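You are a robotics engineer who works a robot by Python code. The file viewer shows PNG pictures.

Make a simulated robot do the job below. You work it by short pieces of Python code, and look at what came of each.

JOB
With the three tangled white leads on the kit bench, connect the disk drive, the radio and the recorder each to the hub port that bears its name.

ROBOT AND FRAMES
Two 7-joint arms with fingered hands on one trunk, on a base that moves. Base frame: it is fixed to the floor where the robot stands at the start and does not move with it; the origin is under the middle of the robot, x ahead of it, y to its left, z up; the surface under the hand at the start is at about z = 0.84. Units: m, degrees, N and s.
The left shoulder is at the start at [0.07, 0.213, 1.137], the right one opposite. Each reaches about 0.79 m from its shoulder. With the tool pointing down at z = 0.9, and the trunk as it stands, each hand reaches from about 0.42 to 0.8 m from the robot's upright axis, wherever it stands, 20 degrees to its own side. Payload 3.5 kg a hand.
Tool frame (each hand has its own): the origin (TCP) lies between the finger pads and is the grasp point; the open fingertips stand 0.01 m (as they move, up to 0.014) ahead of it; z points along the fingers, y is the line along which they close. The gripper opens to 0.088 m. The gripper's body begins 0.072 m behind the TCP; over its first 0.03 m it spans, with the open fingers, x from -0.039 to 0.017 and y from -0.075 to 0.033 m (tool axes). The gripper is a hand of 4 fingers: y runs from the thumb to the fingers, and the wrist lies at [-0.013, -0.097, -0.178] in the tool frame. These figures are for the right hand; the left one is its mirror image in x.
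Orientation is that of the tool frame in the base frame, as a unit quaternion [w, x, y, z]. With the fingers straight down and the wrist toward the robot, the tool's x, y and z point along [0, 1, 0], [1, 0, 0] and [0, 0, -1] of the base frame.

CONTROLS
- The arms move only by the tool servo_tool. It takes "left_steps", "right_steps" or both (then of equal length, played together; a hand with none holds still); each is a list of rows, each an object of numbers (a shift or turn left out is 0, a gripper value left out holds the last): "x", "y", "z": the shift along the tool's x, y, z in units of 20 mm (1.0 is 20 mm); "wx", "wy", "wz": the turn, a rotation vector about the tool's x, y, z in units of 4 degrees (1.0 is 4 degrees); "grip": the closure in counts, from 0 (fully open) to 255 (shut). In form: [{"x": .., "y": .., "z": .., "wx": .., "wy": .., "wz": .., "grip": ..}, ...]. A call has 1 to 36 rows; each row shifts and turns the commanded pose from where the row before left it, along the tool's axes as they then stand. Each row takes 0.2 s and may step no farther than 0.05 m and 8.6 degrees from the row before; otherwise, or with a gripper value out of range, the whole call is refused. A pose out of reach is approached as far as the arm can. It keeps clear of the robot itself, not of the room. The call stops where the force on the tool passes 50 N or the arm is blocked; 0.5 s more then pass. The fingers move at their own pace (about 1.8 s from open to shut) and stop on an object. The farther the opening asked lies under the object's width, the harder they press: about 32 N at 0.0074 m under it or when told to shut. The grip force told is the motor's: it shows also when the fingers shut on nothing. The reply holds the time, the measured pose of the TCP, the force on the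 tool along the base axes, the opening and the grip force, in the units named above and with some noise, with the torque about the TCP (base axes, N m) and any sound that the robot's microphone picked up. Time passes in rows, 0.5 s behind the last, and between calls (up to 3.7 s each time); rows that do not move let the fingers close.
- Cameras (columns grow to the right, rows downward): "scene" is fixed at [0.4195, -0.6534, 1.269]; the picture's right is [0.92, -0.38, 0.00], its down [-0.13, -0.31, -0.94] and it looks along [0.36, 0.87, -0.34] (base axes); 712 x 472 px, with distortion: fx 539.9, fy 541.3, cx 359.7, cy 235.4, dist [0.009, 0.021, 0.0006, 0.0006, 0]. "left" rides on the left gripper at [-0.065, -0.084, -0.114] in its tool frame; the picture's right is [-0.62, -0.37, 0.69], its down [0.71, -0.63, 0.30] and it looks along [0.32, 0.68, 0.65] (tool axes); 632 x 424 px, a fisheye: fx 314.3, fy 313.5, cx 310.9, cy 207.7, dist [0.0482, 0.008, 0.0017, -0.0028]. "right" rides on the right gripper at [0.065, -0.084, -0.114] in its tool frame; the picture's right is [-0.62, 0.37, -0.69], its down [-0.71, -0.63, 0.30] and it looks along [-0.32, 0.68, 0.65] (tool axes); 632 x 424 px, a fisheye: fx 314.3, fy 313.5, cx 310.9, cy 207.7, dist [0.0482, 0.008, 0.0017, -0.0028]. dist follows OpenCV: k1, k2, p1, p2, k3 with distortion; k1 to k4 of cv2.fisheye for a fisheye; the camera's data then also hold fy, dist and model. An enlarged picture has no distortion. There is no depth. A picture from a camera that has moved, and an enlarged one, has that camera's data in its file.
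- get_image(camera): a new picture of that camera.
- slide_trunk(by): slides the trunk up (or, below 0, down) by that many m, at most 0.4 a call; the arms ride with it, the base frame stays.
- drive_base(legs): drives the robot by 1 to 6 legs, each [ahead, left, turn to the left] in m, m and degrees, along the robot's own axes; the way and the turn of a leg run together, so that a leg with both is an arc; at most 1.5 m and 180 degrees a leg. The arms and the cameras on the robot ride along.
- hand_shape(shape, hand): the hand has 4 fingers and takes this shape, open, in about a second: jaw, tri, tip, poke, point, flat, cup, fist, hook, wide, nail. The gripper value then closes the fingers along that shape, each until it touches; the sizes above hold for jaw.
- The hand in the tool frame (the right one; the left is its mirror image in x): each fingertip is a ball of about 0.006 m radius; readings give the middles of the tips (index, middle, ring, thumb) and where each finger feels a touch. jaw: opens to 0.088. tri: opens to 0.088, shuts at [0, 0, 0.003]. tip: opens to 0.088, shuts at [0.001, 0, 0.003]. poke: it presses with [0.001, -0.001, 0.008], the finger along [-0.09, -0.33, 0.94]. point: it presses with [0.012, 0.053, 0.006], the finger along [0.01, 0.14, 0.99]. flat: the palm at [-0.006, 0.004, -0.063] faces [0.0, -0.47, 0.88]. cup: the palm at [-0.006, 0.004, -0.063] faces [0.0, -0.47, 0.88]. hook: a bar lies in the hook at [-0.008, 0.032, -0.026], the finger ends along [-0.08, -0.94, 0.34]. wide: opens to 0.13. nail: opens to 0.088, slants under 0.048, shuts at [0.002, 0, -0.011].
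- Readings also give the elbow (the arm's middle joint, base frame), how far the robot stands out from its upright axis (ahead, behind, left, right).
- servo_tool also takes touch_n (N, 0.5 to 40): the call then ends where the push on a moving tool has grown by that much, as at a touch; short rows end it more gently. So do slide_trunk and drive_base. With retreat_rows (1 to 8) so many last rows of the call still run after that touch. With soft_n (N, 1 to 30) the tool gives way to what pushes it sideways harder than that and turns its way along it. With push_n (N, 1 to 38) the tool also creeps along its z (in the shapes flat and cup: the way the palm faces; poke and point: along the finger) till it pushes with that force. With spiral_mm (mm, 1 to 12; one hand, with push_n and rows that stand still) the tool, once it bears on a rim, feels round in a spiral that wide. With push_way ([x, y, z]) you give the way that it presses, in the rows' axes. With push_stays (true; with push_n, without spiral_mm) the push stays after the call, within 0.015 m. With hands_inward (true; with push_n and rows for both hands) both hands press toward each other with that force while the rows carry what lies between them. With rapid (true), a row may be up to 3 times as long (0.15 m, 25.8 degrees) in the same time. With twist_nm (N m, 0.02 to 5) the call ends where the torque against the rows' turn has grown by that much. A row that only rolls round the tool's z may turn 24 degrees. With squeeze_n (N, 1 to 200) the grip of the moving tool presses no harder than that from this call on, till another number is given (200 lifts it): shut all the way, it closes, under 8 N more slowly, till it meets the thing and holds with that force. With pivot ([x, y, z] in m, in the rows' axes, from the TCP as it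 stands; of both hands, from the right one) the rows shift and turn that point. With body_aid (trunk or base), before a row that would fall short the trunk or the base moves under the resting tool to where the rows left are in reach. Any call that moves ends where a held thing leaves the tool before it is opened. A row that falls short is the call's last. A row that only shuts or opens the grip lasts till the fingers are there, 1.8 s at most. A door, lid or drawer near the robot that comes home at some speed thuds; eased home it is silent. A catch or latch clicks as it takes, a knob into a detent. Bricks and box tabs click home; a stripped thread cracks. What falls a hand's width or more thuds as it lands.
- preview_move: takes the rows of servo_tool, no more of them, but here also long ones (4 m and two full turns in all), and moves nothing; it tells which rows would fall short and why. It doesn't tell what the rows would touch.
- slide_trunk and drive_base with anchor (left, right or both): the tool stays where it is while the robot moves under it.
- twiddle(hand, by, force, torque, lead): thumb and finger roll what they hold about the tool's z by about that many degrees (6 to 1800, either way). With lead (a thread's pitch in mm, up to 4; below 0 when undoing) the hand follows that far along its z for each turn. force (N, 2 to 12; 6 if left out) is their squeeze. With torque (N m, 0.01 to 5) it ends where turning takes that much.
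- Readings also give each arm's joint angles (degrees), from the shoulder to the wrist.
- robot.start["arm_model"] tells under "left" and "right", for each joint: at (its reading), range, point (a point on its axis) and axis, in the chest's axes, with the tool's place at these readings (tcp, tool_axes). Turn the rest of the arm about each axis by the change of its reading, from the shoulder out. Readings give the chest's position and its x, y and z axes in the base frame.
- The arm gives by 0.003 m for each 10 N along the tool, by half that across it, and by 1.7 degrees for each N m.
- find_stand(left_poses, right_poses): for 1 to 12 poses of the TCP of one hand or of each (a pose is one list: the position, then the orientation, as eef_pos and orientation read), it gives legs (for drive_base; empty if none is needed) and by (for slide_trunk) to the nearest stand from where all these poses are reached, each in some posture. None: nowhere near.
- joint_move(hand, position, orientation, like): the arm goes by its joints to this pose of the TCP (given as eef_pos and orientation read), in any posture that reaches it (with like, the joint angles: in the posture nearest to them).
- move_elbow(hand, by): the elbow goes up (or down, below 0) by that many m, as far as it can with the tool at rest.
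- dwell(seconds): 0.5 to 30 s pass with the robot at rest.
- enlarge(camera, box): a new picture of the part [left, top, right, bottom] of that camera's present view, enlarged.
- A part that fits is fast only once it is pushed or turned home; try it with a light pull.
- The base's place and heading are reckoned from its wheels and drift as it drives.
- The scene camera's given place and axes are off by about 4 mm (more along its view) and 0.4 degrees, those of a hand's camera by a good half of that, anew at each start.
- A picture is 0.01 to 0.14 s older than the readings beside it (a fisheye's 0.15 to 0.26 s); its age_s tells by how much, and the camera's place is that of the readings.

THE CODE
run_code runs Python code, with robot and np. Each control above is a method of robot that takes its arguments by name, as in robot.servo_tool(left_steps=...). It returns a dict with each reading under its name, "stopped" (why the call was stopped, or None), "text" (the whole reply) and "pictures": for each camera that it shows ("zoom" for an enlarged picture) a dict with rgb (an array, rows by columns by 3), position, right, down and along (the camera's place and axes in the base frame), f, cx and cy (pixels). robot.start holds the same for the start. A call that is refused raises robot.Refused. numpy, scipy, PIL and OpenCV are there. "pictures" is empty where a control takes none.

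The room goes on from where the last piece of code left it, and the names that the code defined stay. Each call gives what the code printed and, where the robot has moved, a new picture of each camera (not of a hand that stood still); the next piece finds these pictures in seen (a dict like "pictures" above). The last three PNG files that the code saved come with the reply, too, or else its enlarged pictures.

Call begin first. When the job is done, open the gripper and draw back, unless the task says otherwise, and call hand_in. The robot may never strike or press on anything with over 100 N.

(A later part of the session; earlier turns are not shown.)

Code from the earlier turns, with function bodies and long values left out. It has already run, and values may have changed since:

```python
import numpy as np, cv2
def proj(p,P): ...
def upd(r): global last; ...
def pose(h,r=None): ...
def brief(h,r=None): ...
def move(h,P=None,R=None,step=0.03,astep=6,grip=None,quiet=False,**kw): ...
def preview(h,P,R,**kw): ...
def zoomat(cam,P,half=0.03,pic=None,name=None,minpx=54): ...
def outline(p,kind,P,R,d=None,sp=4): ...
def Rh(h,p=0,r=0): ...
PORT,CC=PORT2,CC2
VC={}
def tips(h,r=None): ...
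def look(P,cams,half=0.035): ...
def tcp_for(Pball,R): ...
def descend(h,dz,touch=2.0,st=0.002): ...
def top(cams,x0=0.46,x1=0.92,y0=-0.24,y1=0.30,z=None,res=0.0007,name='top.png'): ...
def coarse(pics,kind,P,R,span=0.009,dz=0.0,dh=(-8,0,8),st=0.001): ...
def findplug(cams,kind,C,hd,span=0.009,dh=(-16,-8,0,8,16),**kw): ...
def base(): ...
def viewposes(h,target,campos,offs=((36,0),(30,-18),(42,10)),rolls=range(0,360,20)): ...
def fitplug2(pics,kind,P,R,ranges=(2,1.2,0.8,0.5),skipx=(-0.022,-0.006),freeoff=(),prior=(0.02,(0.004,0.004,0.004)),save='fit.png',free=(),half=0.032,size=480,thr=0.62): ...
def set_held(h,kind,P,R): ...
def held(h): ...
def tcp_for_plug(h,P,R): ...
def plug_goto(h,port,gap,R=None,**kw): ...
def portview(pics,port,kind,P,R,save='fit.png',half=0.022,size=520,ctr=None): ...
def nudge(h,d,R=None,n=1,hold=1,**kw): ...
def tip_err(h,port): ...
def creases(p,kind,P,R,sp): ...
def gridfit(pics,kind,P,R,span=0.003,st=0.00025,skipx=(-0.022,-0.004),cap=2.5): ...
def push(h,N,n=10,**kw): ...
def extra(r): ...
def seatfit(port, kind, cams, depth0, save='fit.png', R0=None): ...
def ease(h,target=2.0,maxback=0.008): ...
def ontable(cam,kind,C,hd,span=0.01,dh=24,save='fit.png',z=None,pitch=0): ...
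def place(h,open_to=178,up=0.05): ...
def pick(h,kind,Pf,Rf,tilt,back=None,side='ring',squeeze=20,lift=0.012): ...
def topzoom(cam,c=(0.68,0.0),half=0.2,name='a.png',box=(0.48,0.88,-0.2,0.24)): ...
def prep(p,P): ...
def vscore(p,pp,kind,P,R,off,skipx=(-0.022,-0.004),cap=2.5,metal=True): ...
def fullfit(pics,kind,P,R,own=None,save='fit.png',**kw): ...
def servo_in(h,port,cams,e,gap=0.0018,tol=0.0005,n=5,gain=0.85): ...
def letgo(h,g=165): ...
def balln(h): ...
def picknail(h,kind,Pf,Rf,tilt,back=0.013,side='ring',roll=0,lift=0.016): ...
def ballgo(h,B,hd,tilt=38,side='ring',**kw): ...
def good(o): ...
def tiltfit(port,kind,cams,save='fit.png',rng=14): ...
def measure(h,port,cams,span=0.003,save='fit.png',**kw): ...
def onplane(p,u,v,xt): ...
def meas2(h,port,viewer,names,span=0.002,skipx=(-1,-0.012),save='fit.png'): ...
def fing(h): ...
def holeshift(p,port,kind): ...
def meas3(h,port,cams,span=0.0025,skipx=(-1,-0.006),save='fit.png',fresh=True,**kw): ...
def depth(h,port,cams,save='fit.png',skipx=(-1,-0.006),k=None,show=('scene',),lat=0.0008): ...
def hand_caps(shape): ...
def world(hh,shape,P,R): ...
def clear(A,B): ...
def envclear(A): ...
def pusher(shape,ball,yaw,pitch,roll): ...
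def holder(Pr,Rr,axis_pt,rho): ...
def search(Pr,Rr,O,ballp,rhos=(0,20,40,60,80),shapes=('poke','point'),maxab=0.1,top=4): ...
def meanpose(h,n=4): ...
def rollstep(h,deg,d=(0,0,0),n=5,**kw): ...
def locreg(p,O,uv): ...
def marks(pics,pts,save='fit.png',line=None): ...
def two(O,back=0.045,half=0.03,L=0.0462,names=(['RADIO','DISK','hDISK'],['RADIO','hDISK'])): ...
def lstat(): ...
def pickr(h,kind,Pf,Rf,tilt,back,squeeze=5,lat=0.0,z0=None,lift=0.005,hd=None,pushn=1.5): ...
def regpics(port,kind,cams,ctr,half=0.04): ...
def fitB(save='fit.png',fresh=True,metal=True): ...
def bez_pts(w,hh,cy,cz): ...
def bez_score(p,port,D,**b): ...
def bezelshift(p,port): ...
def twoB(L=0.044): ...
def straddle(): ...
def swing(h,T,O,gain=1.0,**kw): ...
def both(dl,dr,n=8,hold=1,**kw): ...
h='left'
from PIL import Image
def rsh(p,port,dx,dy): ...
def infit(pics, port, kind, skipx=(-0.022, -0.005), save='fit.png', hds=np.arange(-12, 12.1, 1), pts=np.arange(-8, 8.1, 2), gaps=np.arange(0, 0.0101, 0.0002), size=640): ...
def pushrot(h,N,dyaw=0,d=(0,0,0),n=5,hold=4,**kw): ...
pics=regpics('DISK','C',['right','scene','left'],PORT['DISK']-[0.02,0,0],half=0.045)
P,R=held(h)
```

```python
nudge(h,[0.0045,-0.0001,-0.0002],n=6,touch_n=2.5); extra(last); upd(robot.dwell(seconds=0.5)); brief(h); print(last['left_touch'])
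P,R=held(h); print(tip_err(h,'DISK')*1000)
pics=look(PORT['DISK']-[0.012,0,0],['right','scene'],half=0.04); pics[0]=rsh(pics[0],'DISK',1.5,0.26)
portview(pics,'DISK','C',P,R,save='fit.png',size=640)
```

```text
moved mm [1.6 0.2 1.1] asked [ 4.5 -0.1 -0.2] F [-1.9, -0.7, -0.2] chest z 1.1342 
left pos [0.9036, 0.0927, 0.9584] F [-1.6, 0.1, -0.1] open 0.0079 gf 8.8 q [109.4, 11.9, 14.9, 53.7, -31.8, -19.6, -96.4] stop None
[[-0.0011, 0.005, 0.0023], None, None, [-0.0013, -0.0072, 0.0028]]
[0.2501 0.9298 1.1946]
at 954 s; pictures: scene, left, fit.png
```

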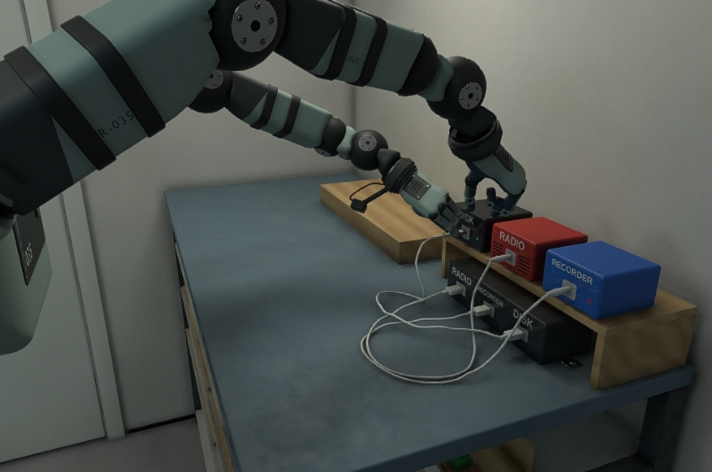

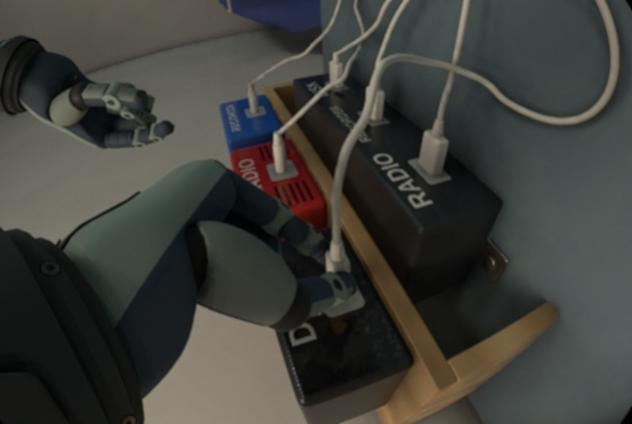

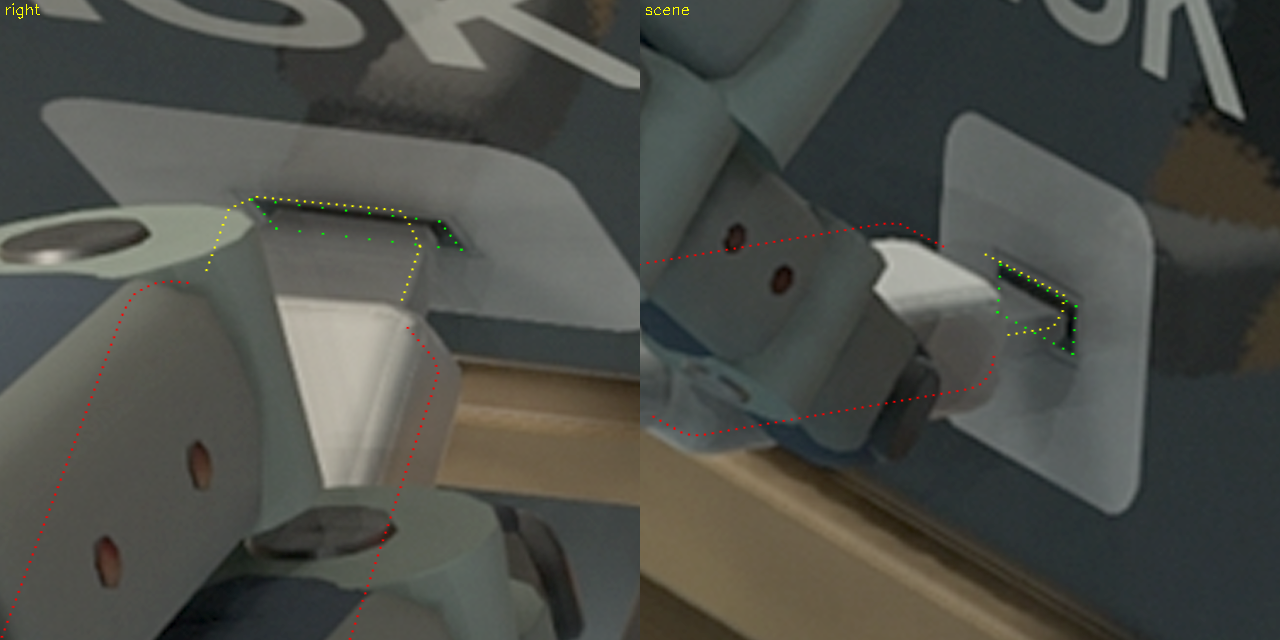

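```python
pics=look(PORT['DISK']-[0.018,0,0],['right','scene','left'],half=0.045); pics[0]=rsh(pics[0],'DISK',1.5,0.26)
P,R=held(h); P,R=fullfit(pics,'C',P+[0,-0.0005,-0.001],R,own='left',skipx=(-0.022,-0.008),save='a.png'); set_held(h,'C',P,R); print(tip_err(h,'DISK')*1000)
portview(pics[:2],'DISK','C',P,R,save='fit.png',size=700,half=0.012,ctr=PORT['DISK']-[0.003,0,0])
```

```text
P [0.9234 0.0934 0.9529] hpr [ 3.  -0.2 -0. ] score 0.55
[ 0.1437  0.2999 -0.2839]
at 954 s; pictures: a.png, fit.png
```

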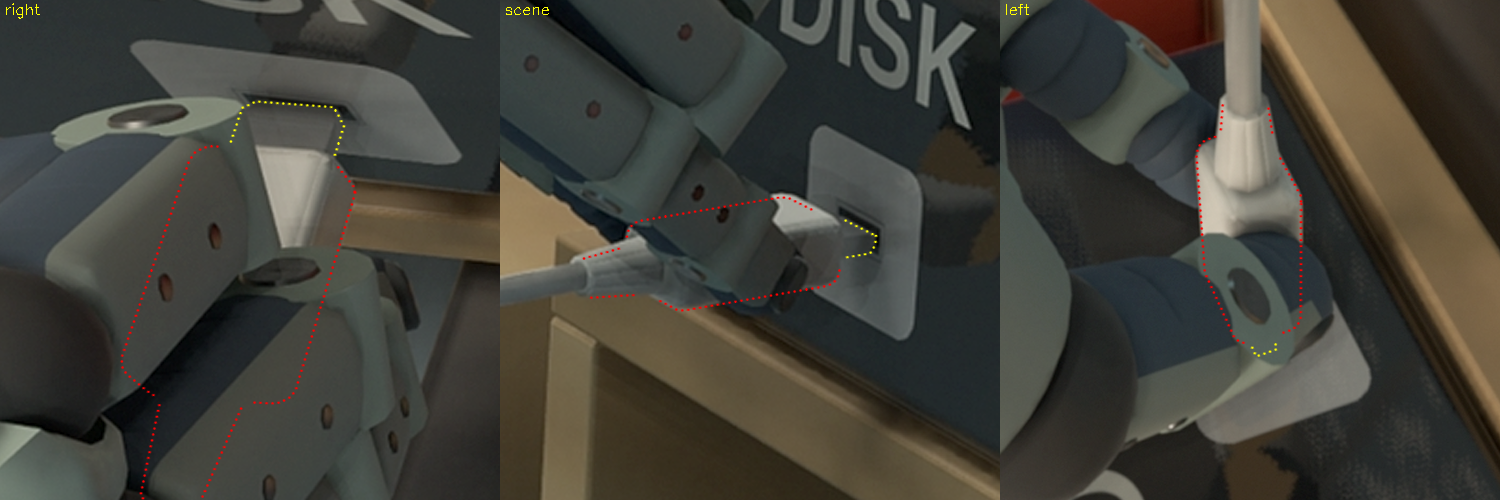

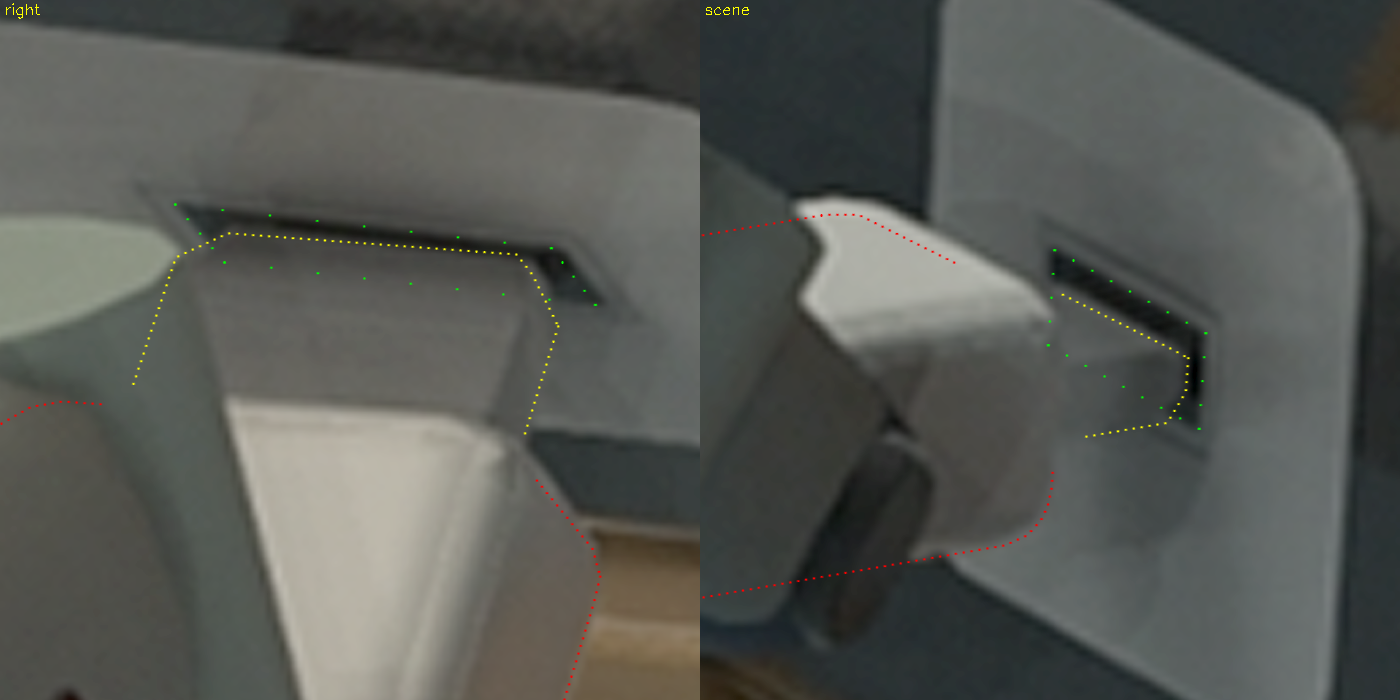

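```python
pushrot(h,5,-3,(0,0.0007,0),n=4,hold=4,squeeze_n=20)
pics=look(PORT['DISK']-[0.018,0,0],['right','scene','left'],half=0.045); pics[0]=rsh(pics[0],'DISK',1.5,0.26)
P,R=infit(pics[:2],'DISK','C',skipx=(-0.022,-0.009),gaps=np.arange(-0.001,0.008,0.0002))
```

```text
moved mm [ 2.8 -0.2 -2.2] turn [-0.2 -0.  -3.2]
left pos [0.9064, 0.0925, 0.9562] F [-3.5, 0.7, -0.7] open 0.0066 gf 20.4 q [106.1, 12.6, 16.6, 47.6, -34.6, -24.9, -96.6] stop None
  touch [[-0.0019, 0.0057, 0.0043], None, None, [-0.0009, -0.0067, 0.0018]]
  score 0.35 heading 1 pitch 0 gap 5.4 [ 0.  -0.3  0.3]
  score 0.35 heading -4 pitch 2 gap 4.4 [ 0.  -0.3  0.3]
  score 0.34 heading 2 pitch 0 gap 5.4 [ 0.  -0.3  0.3]
  score 0.34 heading -10 pitch 4 gap 3.0 [ 0.   0.3 -0.3]
at 956 s; pictures: scene, left, fit.png
```

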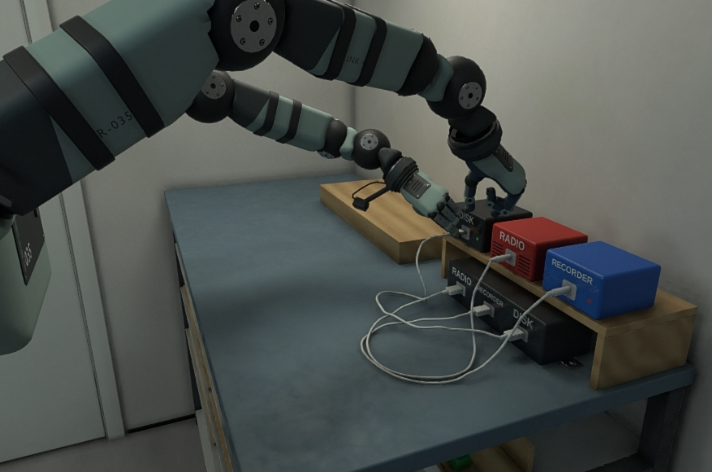

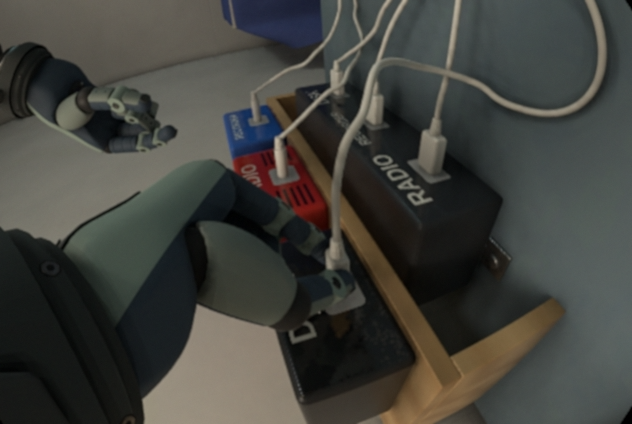

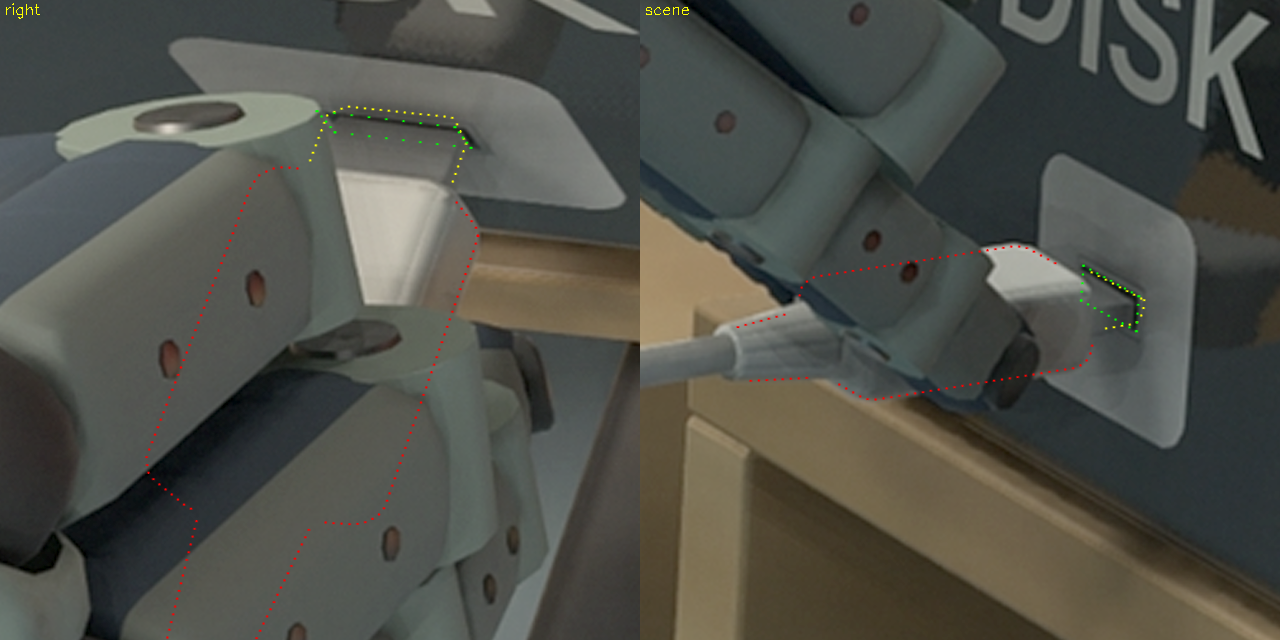

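```python
pushrot(h,8,-2,(0,0.0003,0),n=4,hold=4,squeeze_n=22)
pics=look(PORT['DISK']-[0.018,0,0],['right','scene','left'],half=0.045); pics[0]=rsh(pics[0],'DISK',1.5,0.26)
P,R=infit(pics[:2],'DISK','C',skipx=(-0.022,-0.009),gaps=np.arange(-0.001,0.008,0.0002))
```

```text
moved mm [ 1.2 -0.9  1.6] turn [ 0.1  0.  -2.1]
left pos [0.9076, 0.0916, 0.9578] F [-6.4, -0.3, 0.4] open 0.0058 gf 22.3 q [103.6, 12.7, 18.2, 42.7, -36.1, -29.1, -96.7] stop None
  touch [[-0.0009, 0.0057, 0.0027], None, None, [-0.0009, -0.0061, 0.0015]]
  score 0.32 heading 10 pitch -4 gap 5.4 [0.  0.3 0.3]
  score 0.32 heading 4 pitch -2 gap 4.4 [0.  0.  0.3]
  score 0.31 heading -11 pitch 4 gap -1.0 [ 0.  -0.3  0.3]
  score 0.31 heading 5 pitch -2 gap 4.6 [0.  0.  0.3]
at 957 s; pictures: scene, fit.png
```

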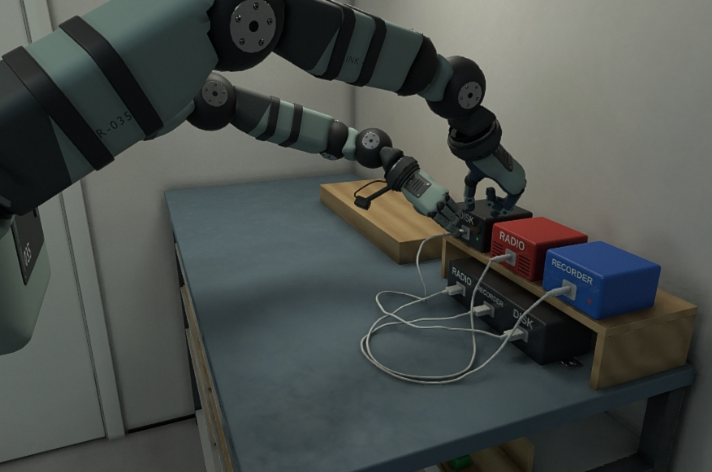

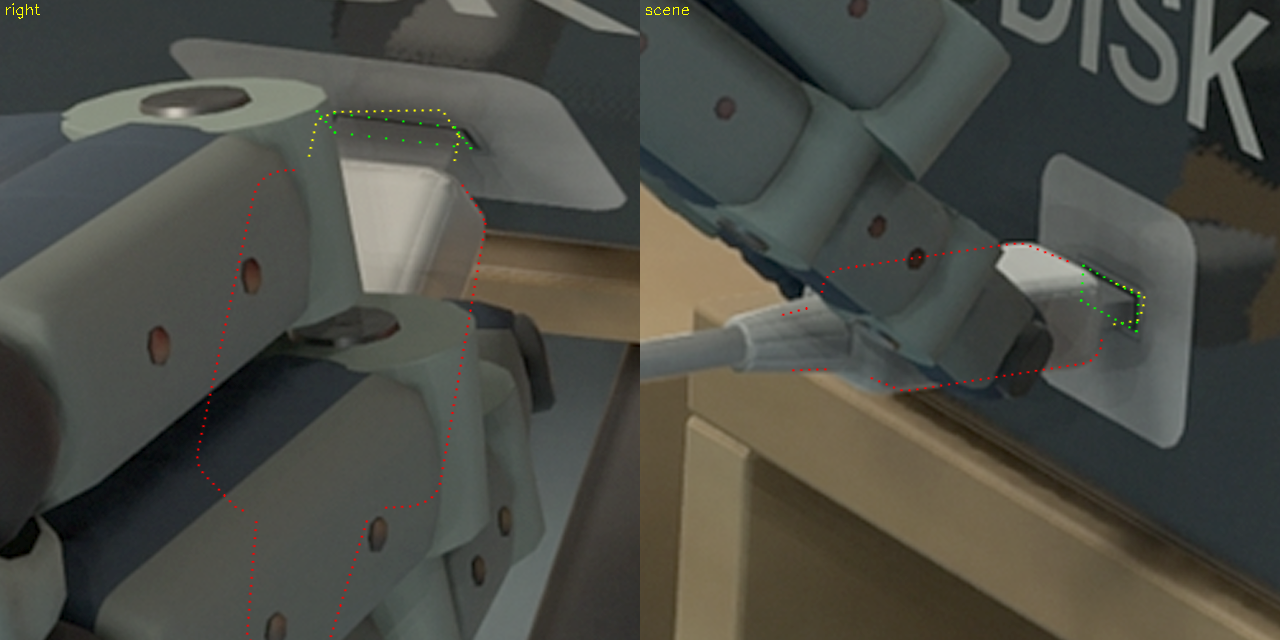

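```python
pushrot(h,13,-2,(0,0.0008,-0.0003),n=4,hold=6,squeeze_n=25)
pics=look(PORT['DISK']-[0.018,0,0],['right','scene','left'],half=0.045); pics[0]=rsh(pics[0],'DISK',1.5,0.26)
P,R=infit(pics[:2],'DISK','C',skipx=(-0.022,-0.009),gaps=np.arange(-0.001,0.008,0.0002),hds=np.arange(-6,6.1,1))
```

```text
moved mm [ 5.   1.6 -1.1] turn [-0.  0. -2.]
left pos [0.9126, 0.0932, 0.9567] F [-10.7, 1.4, 1.1] open 0.0061 gf 25.6 q [98.6, 12.5, 22.5, 33.4, -36.8, -36.0, -96.8] stop None
  > heard: snap
  touch [[-0.0013, 0.0058, 0.0031], None, None, [-0.001, -0.0069, 0.0019]]
  score 0.31 heading -2 pitch 0 gap 1.2 [0.  0.3 0.3]
  score 0.31 heading -3 pitch 0 gap 1.2 [0.  0.  0.3]
  score 0.31 heading -4 pitch 0 gap 1.0 [0.  0.  0.3]
  score 0.31 heading -1 pitch 0 gap 1.2 [0.  0.3 0.3]
at 960 s; pictures: scene, left, fit.png
```

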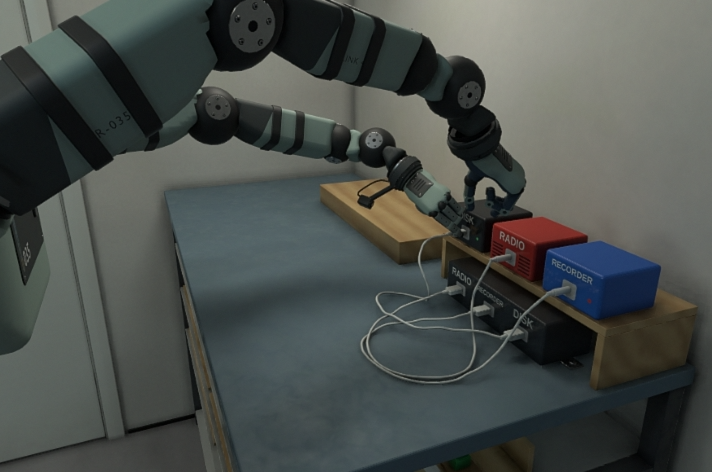

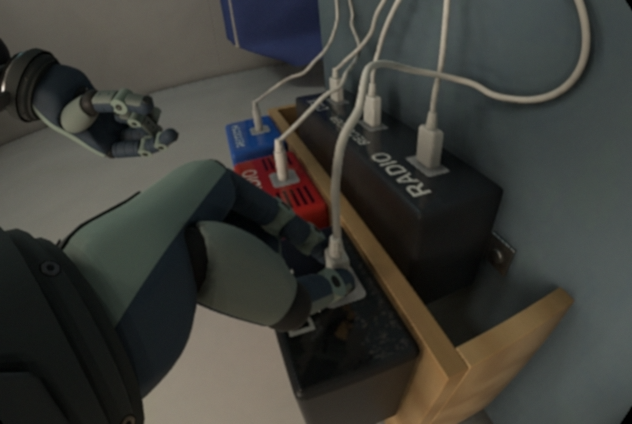

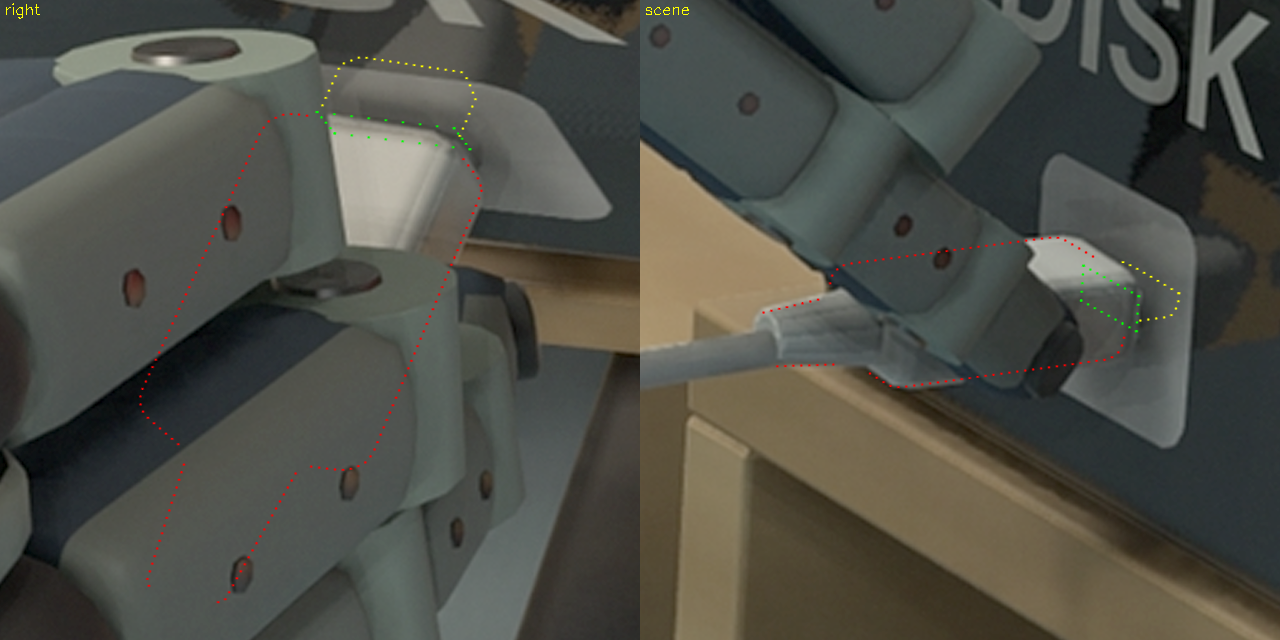

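```python
push(h,14,n=6); print(last['left_touch'])
push(h,1,n=8,squeeze_n=15)
upd(robot.servo_tool(left_steps=[{'grip':170},{}])); brief(h); extra(last)
P,R=pose(h); move(h,P+[-0.012,0,0.025],step=0.006); extra(last)
move(h,P+[-0.06,0.03,0.08],step=0.012); extra(last); upd(robot.dwell(seconds=0.6)); VC.clear()
```

```text
moved mm [ 0.4 -0.3  0.5]
left pos [0.913, 0.0929, 0.9572] F [-13.9, -0.1, 1.3] open 0.0054 gf 25.5 q [97.9, 12.3, 23.2, 32.1, -36.6, -36.9, -96.8] stop None
[[-0.0012, 0.0059, 0.0036], None, None, [-0.0014, -0.0074, 0.002]]
  moved mm [-1.9  0.   0.6]
left pos [0.9111, 0.0929, 0.9578] F [-1.9, -2.3, 1.0] open 0.0063 gf 7.0 q [101.0, 12.9, 19.9, 37.9, -37.6, -32.8, -96.8] stop None
left pos [0.9097, 0.0933, 0.9569] F [-0.2, 0.2, 0.5] open 0.031 gf 0.0 q [101.5, 12.9, 19.6, 38.7, -37.7, -32.2, -96.8] stop None
left pos [0.8959, 0.0937, 0.981] F [-0.3, 0.1, 0.0] open 0.031 gf 0.2 q [109.1, 13.6, 15.6, 48.7, -38.4, -28.5, -96.3] stop None
  err mm [-1.8  0.4 -0.9] deg 0.0
left pos [0.8523, 0.1209, 1.0382] F [0.0, -1.1, -0.3] open 0.031 gf 0.1 q [126.1, 17.6, 7.9, 69.0, -40.7, -25.2, -97.7] stop None
  err mm [ 2.6 -2.4  1.3] deg 0.0
at 970 s; pictures: scene, left
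```

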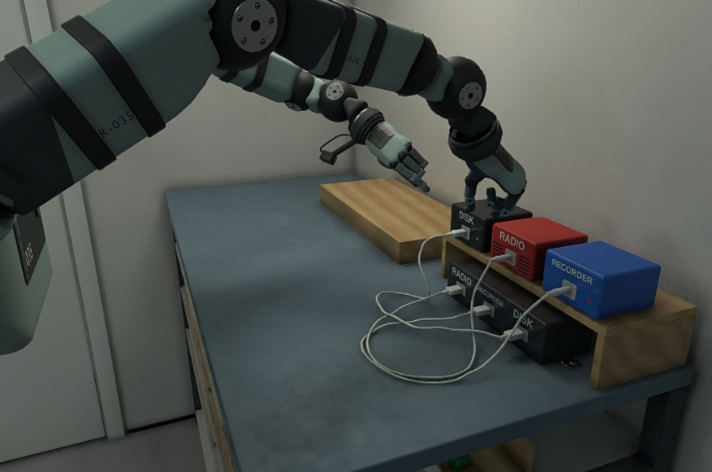

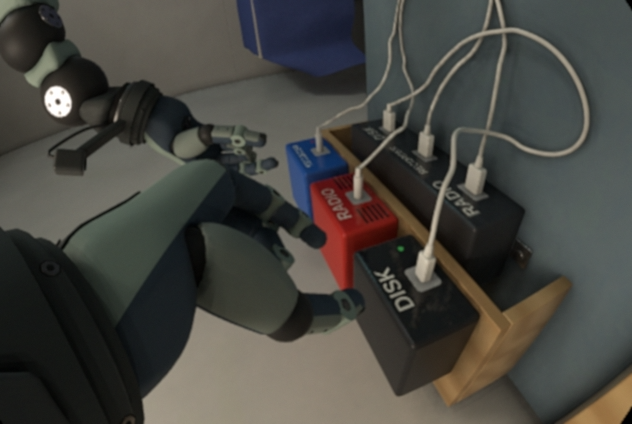

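```python
P,R=pose(h); move(h,P+[-0.09,0.10,0.03],step=0.025); extra(last); upd(robot.dwell(seconds=0.6)); VC.clear()
KIND=dict(hRADIO='A',hREC='A',hDISK='A',DISK='C',RADIO='B',REC='J')
def sheet(cam,names,fn,half=0.028):
    ims=[]
    for n in names:
        z=zoomat(cam,PORT[n]-[0.01,0,0],half)
        if z is None: ims.append(np.zeros((400,520,3),np.uint8)); continue
        im=((z['rgb']/255.)**0.75*255).astype(np.uint8); im=cv2.resize(im,(520,int(520*im.shape[0]/im.shape[1]))); im=cv2.copyMakeBorder(im,0,max(0,400-im.shape[0]),0,0,0)[:400]
        cv2.putText(im,cam+' '+n,(5,20),0,0.6,(255,255,0),2); ims.append(im)
    rows=[np.hstack(ims[i:i+3]) for i in range(0,len(ims),3)]
    Image.fromarray(np.vstack(rows)).save(fn)
names=['DISK','RADIO','REC','hRADIO','hREC','hDISK']
sheet('scene',names,'a.png'); sheet('right',names,'b.png')
```

```text
left pos [0.7633, 0.2223, 1.0667] F [-0.5, 0.0, 0.5] open 0.031 gf 0.1 q [145.2, 28.2, -8.9, 89.9, -47.2, -28.9, -107.4] stop None
  err mm [ 1.   1.6 -1.4] deg 0.23
at 972 s; pictures: scene, left, a.png, b.png
```

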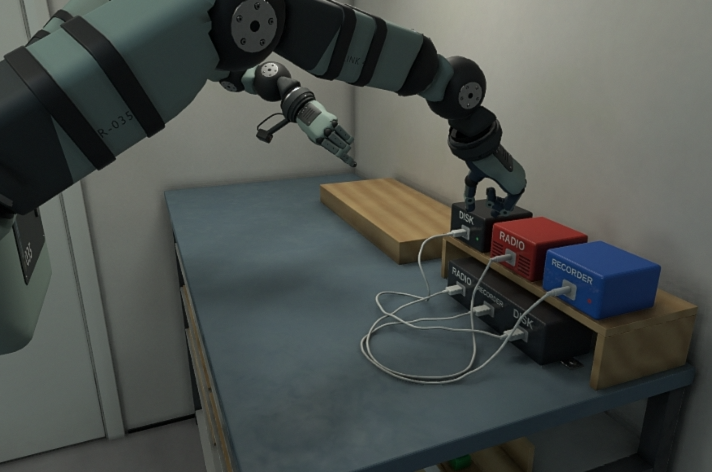

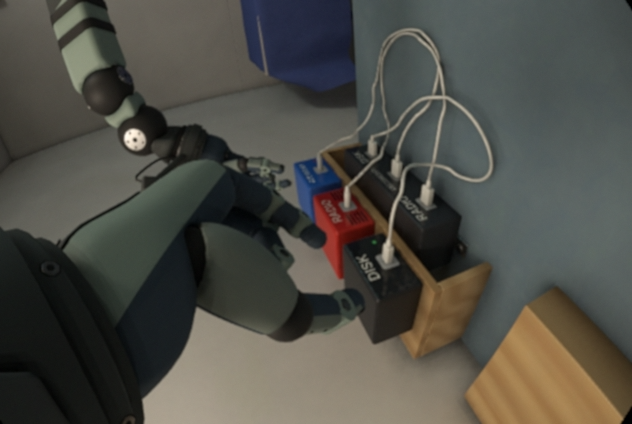

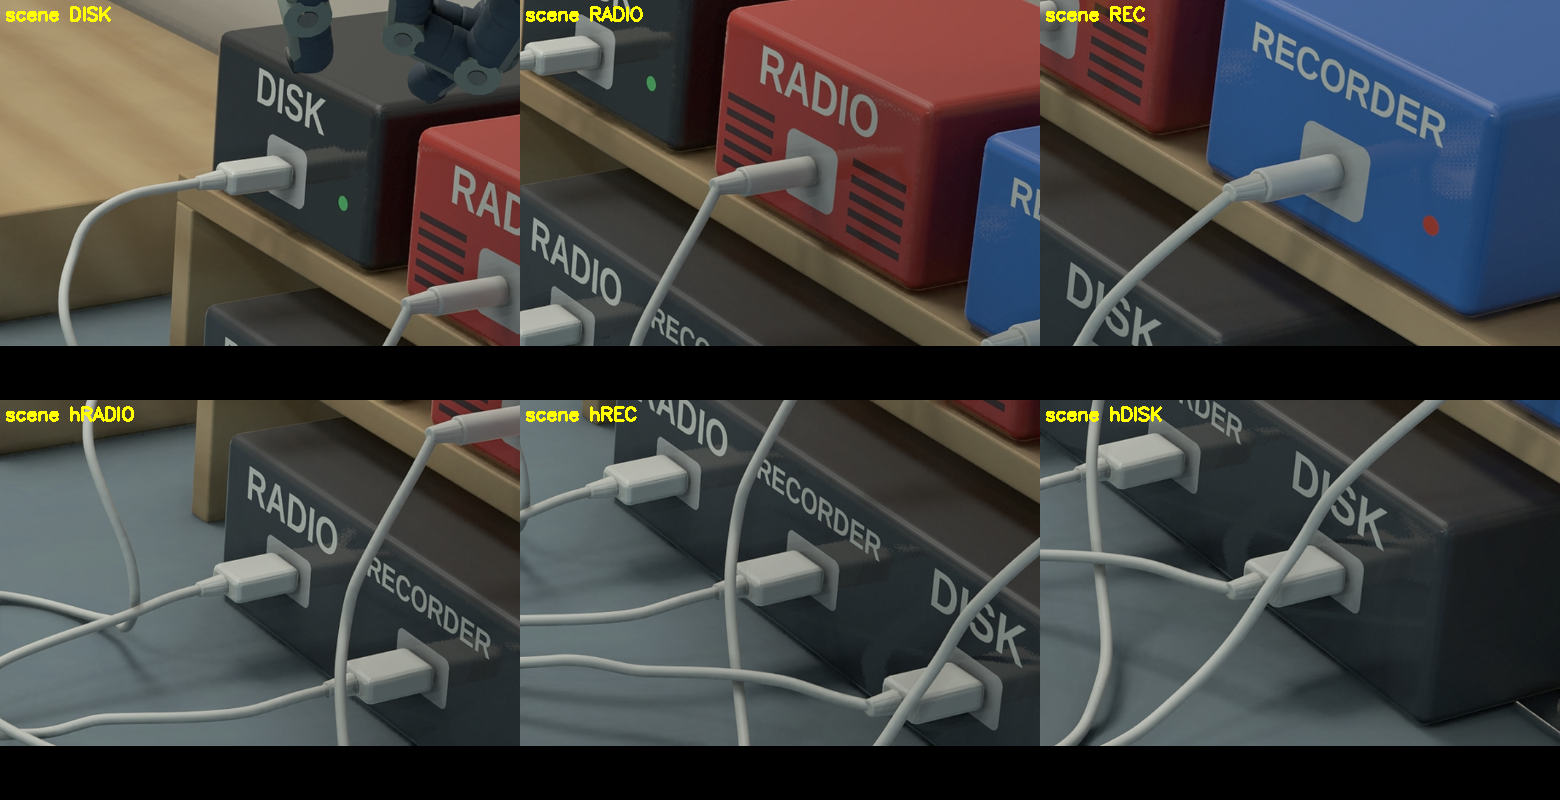

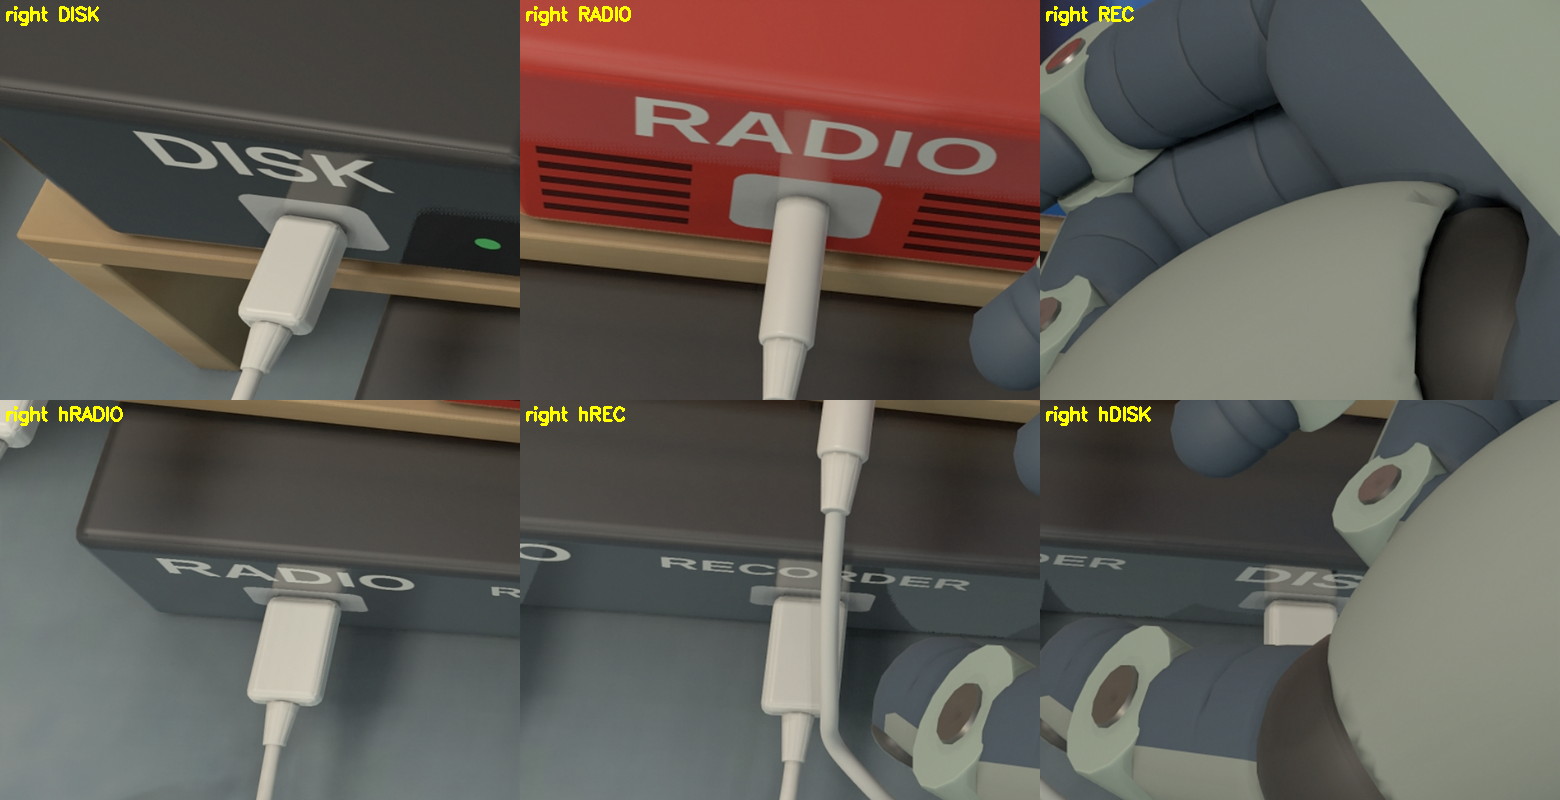

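```python
def gap0(port,kind,p):
    O=PORT[port]; R=np.eye(3); P=O.copy(); gaps=np.arange(-0.002,0.008,0.0001)
    im=cv2.GaussianBlur((p['rgb'][...,0]/255.).astype(np.float32)**0.7*255,(0,0),1.2); sc=p['f']/np.linalg.norm(P-p['position'])/1000
    ol=[o for o in outline(p,kind,P,R,sp=0.8*sc)[0] if o[0]<2]; q=np.array([o[4] for o in ol]); n=np.array([o[5] for o in ol])
    best=[]
    for dz in np.arange(-0.0008,0.00081,0.0002):
        off=proj(p,O[None]-gaps[:,None]*R[:,0][None]-R[:,0]*0.02+[0,0,dz])-proj(p,P-R[:,0]*0.02)
        smp=lambda q:cv2.remap(im,(q[None]+off[:,None])[...,0].astype(np.float32),(q[None]+off[:,None])[...,1].astype(np.float32),cv2.INTER_LINEAR,borderMode=cv2.BORDER_REPLICATE)
        t=np.tanh((smp(q-n*0.35*sc)-smp(q+n*0.35*sc))/15).mean(1); j=int(np.argmax(t)); best.append((t[j],gaps[j],dz))
    return max(best)
for n in names:
    s,g,dz=gap0(n,KIND[n],zoomat('scene',PORT[n]-[0.018,0,0],0.045)); print(n,'gap mm %.1f dz %.1f score %.2f'%(g*1000,dz*1000,s))
P,R=pose('right'); Pn=P+[-0.10,-0.14,0.02]
print(preview('right',Pn,R)); move('right',Pn,R,step=0.025); extra(last); upd(robot.dwell(seconds=0.6)); VC.clear()
z=zoomat('right',np.array([0.78,-0.02,0.87]),0.17); Image.fromarray(cv2.resize(((z['rgb']/255.)**0.8*255).astype(np.uint8),None,fx=2,fy=2,interpolation=cv2.INTER_CUBIC)).save('a.png')
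z=zoomat('scene',np.array([0.78,-0.02,0.88]),0.10); Image.fromarray(cv2.resize(((z['rgb']/255.)**0.8*255).astype(np.uint8),None,fx=2,fy=2,interpolation=cv2.INTER_CUBIC)).save('b.png')
```

```text
DISK gap mm 0.3 dz 0.8 score 0.65
RADIO gap mm 3.3 dz -0.2 score 0.38
REC gap mm 0.3 dz 0.2 score 0.69
hRADIO gap mm 0.1 dz -0.0 score 0.88
hREC gap mm 0.9 dz -0.0 score 0.73
hDISK gap mm 0.4 dz -0.0 score 0.79
every row is in reach
right fingertips at the last pose, as now bent (base frame): [[0.778, -0.191, 1.054], [0.754, -0.209, 1.093], [0.746, -0.222, 1.094], [0.746, -0.176, 1.063]]
right pos [0.7626, -0.1841, 1.0619] F [0.7, -0.1, 0.3] open 0.0225 gf 0.1 q [149.4, 17.2, 18.4, 97.0, 17.2, -20.6, 27.1] stop None
  err mm [0.7 3.8 0.4] deg 0.11
at 975 s; pictures: scene, right, a.png, b.png
```

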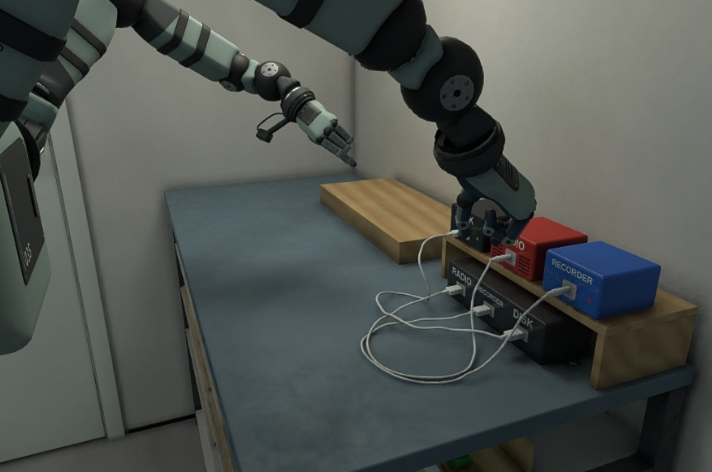

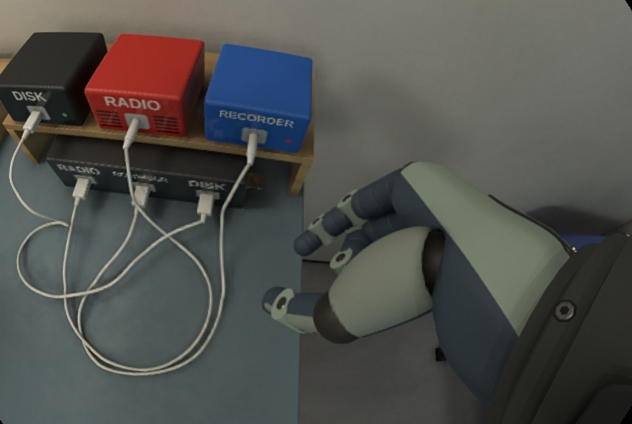

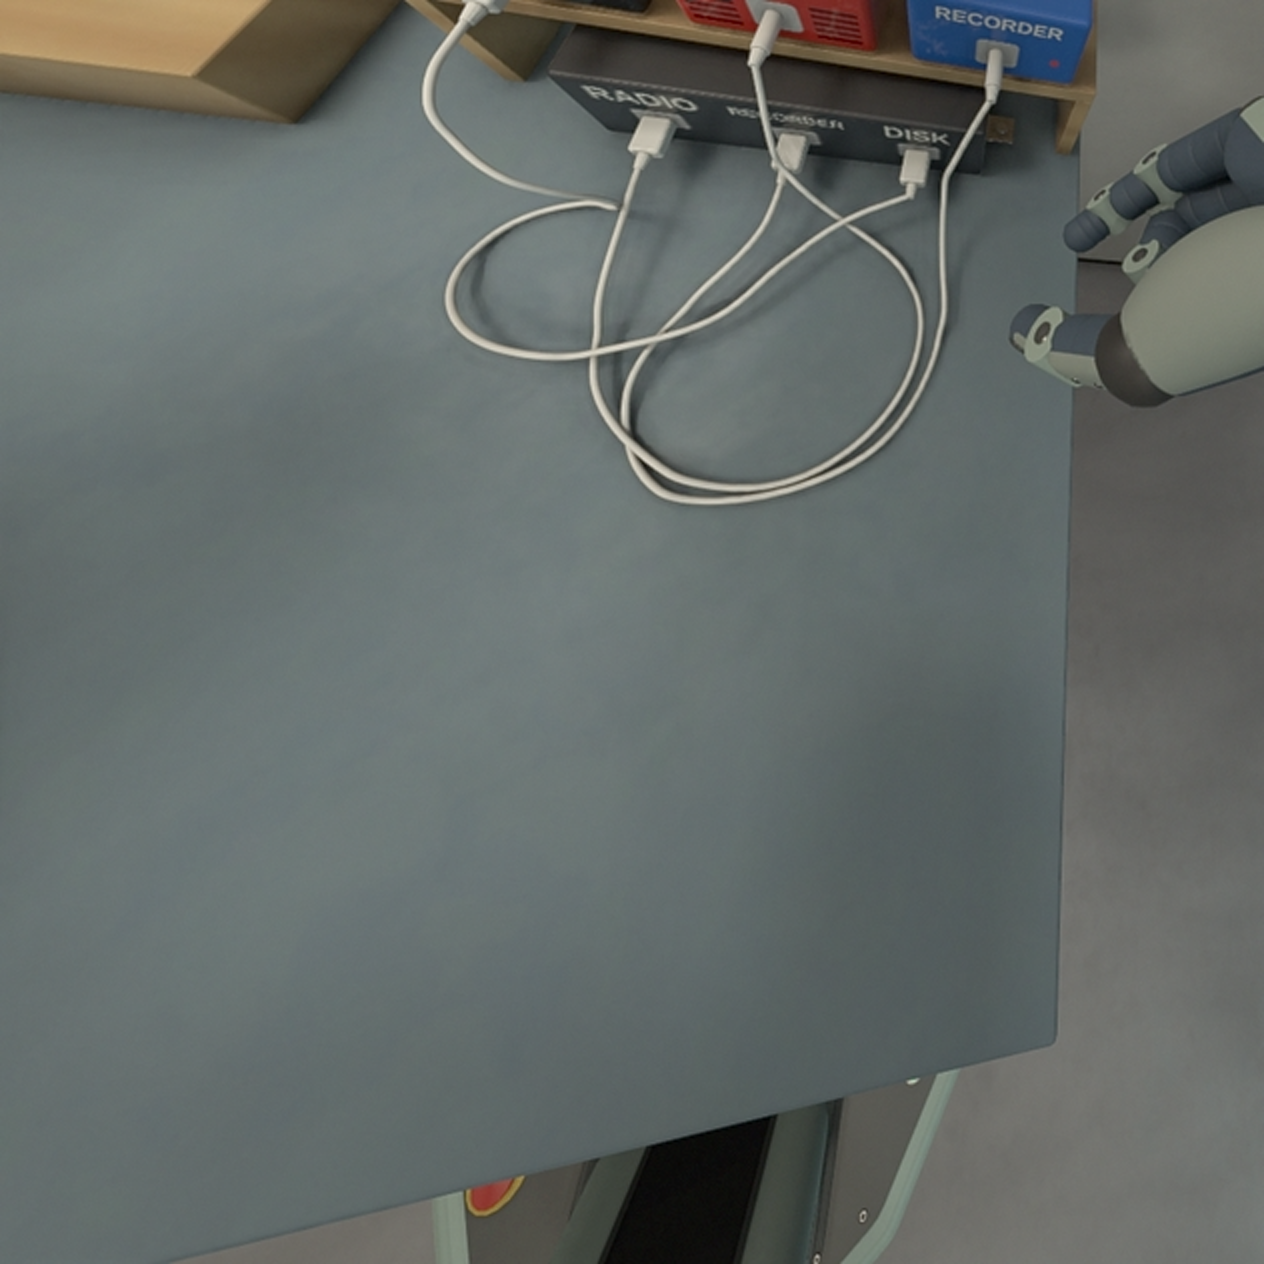

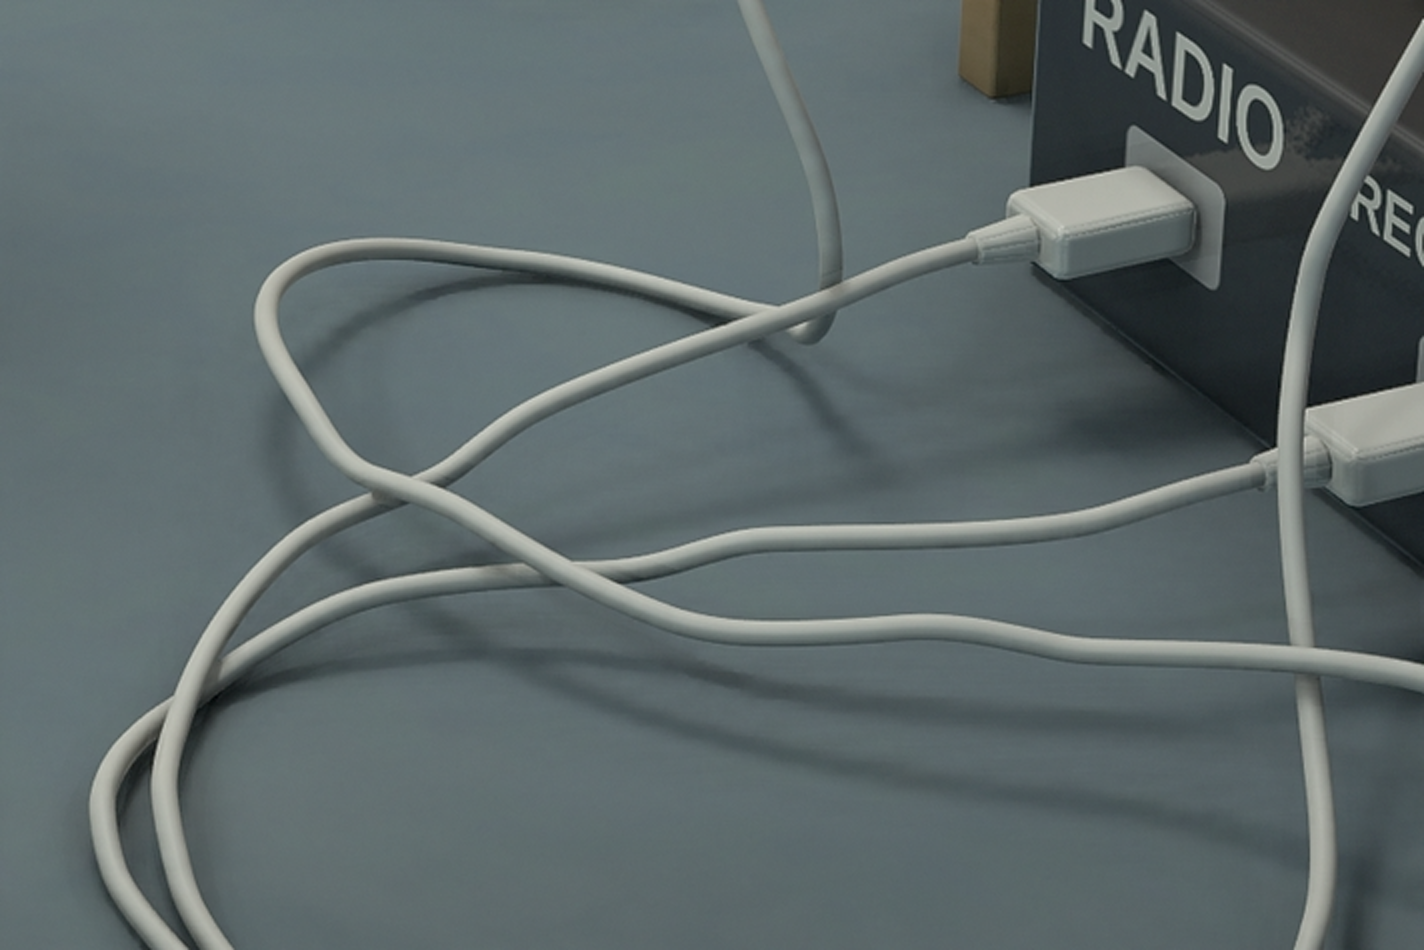

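```python
def swap(p): return dict(p,rgb=p['rgb'][...,::-1].copy())
P,R=pose('right'); move('right',P+[-0.04,-0.04,0.05],R,step=0.025); extra(last); upd(robot.dwell(seconds=0.6)); VC.clear()
out=[]
for n in ['RADIO','REC','hREC']:
    z=zoomat('scene',PORT[n]-[0.018,0,0],0.045); zz=swap(z) if n=='RADIO' else z
    s,g,dz=gap0(n,KIND[n],zz); print(n,'gap mm %.1f dz %.1f score %.2f'%(g*1000,dz*1000,s))
    portview([z],n,KIND[n],PORT[n].copy(),np.eye(3),save='t.png',size=520,half=0.035,ctr=PORT[n]-[0.016,0,0]); out.append(np.array(Image.open('t.png').convert('RGB')))
Image.fromarray(np.hstack(out)).save('a.png')
z=zoomat('right',np.array([0.71,-0.09,0.843]),0.07); Image.fromarray(((z['rgb']/255.)**0.8*255).astype(np.uint8)).save('b.png')
import os; os.remove('t.png')
```

```text
right pos [0.7219, -0.2249, 1.1132] F [-0.6, 0.6, -0.6] open 0.0225 gf 0.1 q [162.1, 22.5, 13.9, 102.7, 19.1, -26.9, 22.9] stop None
  err mm [-0.7 -0.8  1.3] deg 0.0
RADIO gap mm 0.8 dz 0.4 score 0.71
REC gap mm 0.3 dz 0.2 score 0.67
hREC gap mm 0.9 dz -0.0 score 0.75
at 977 s; pictures: scene, right, a.png, b.png
```

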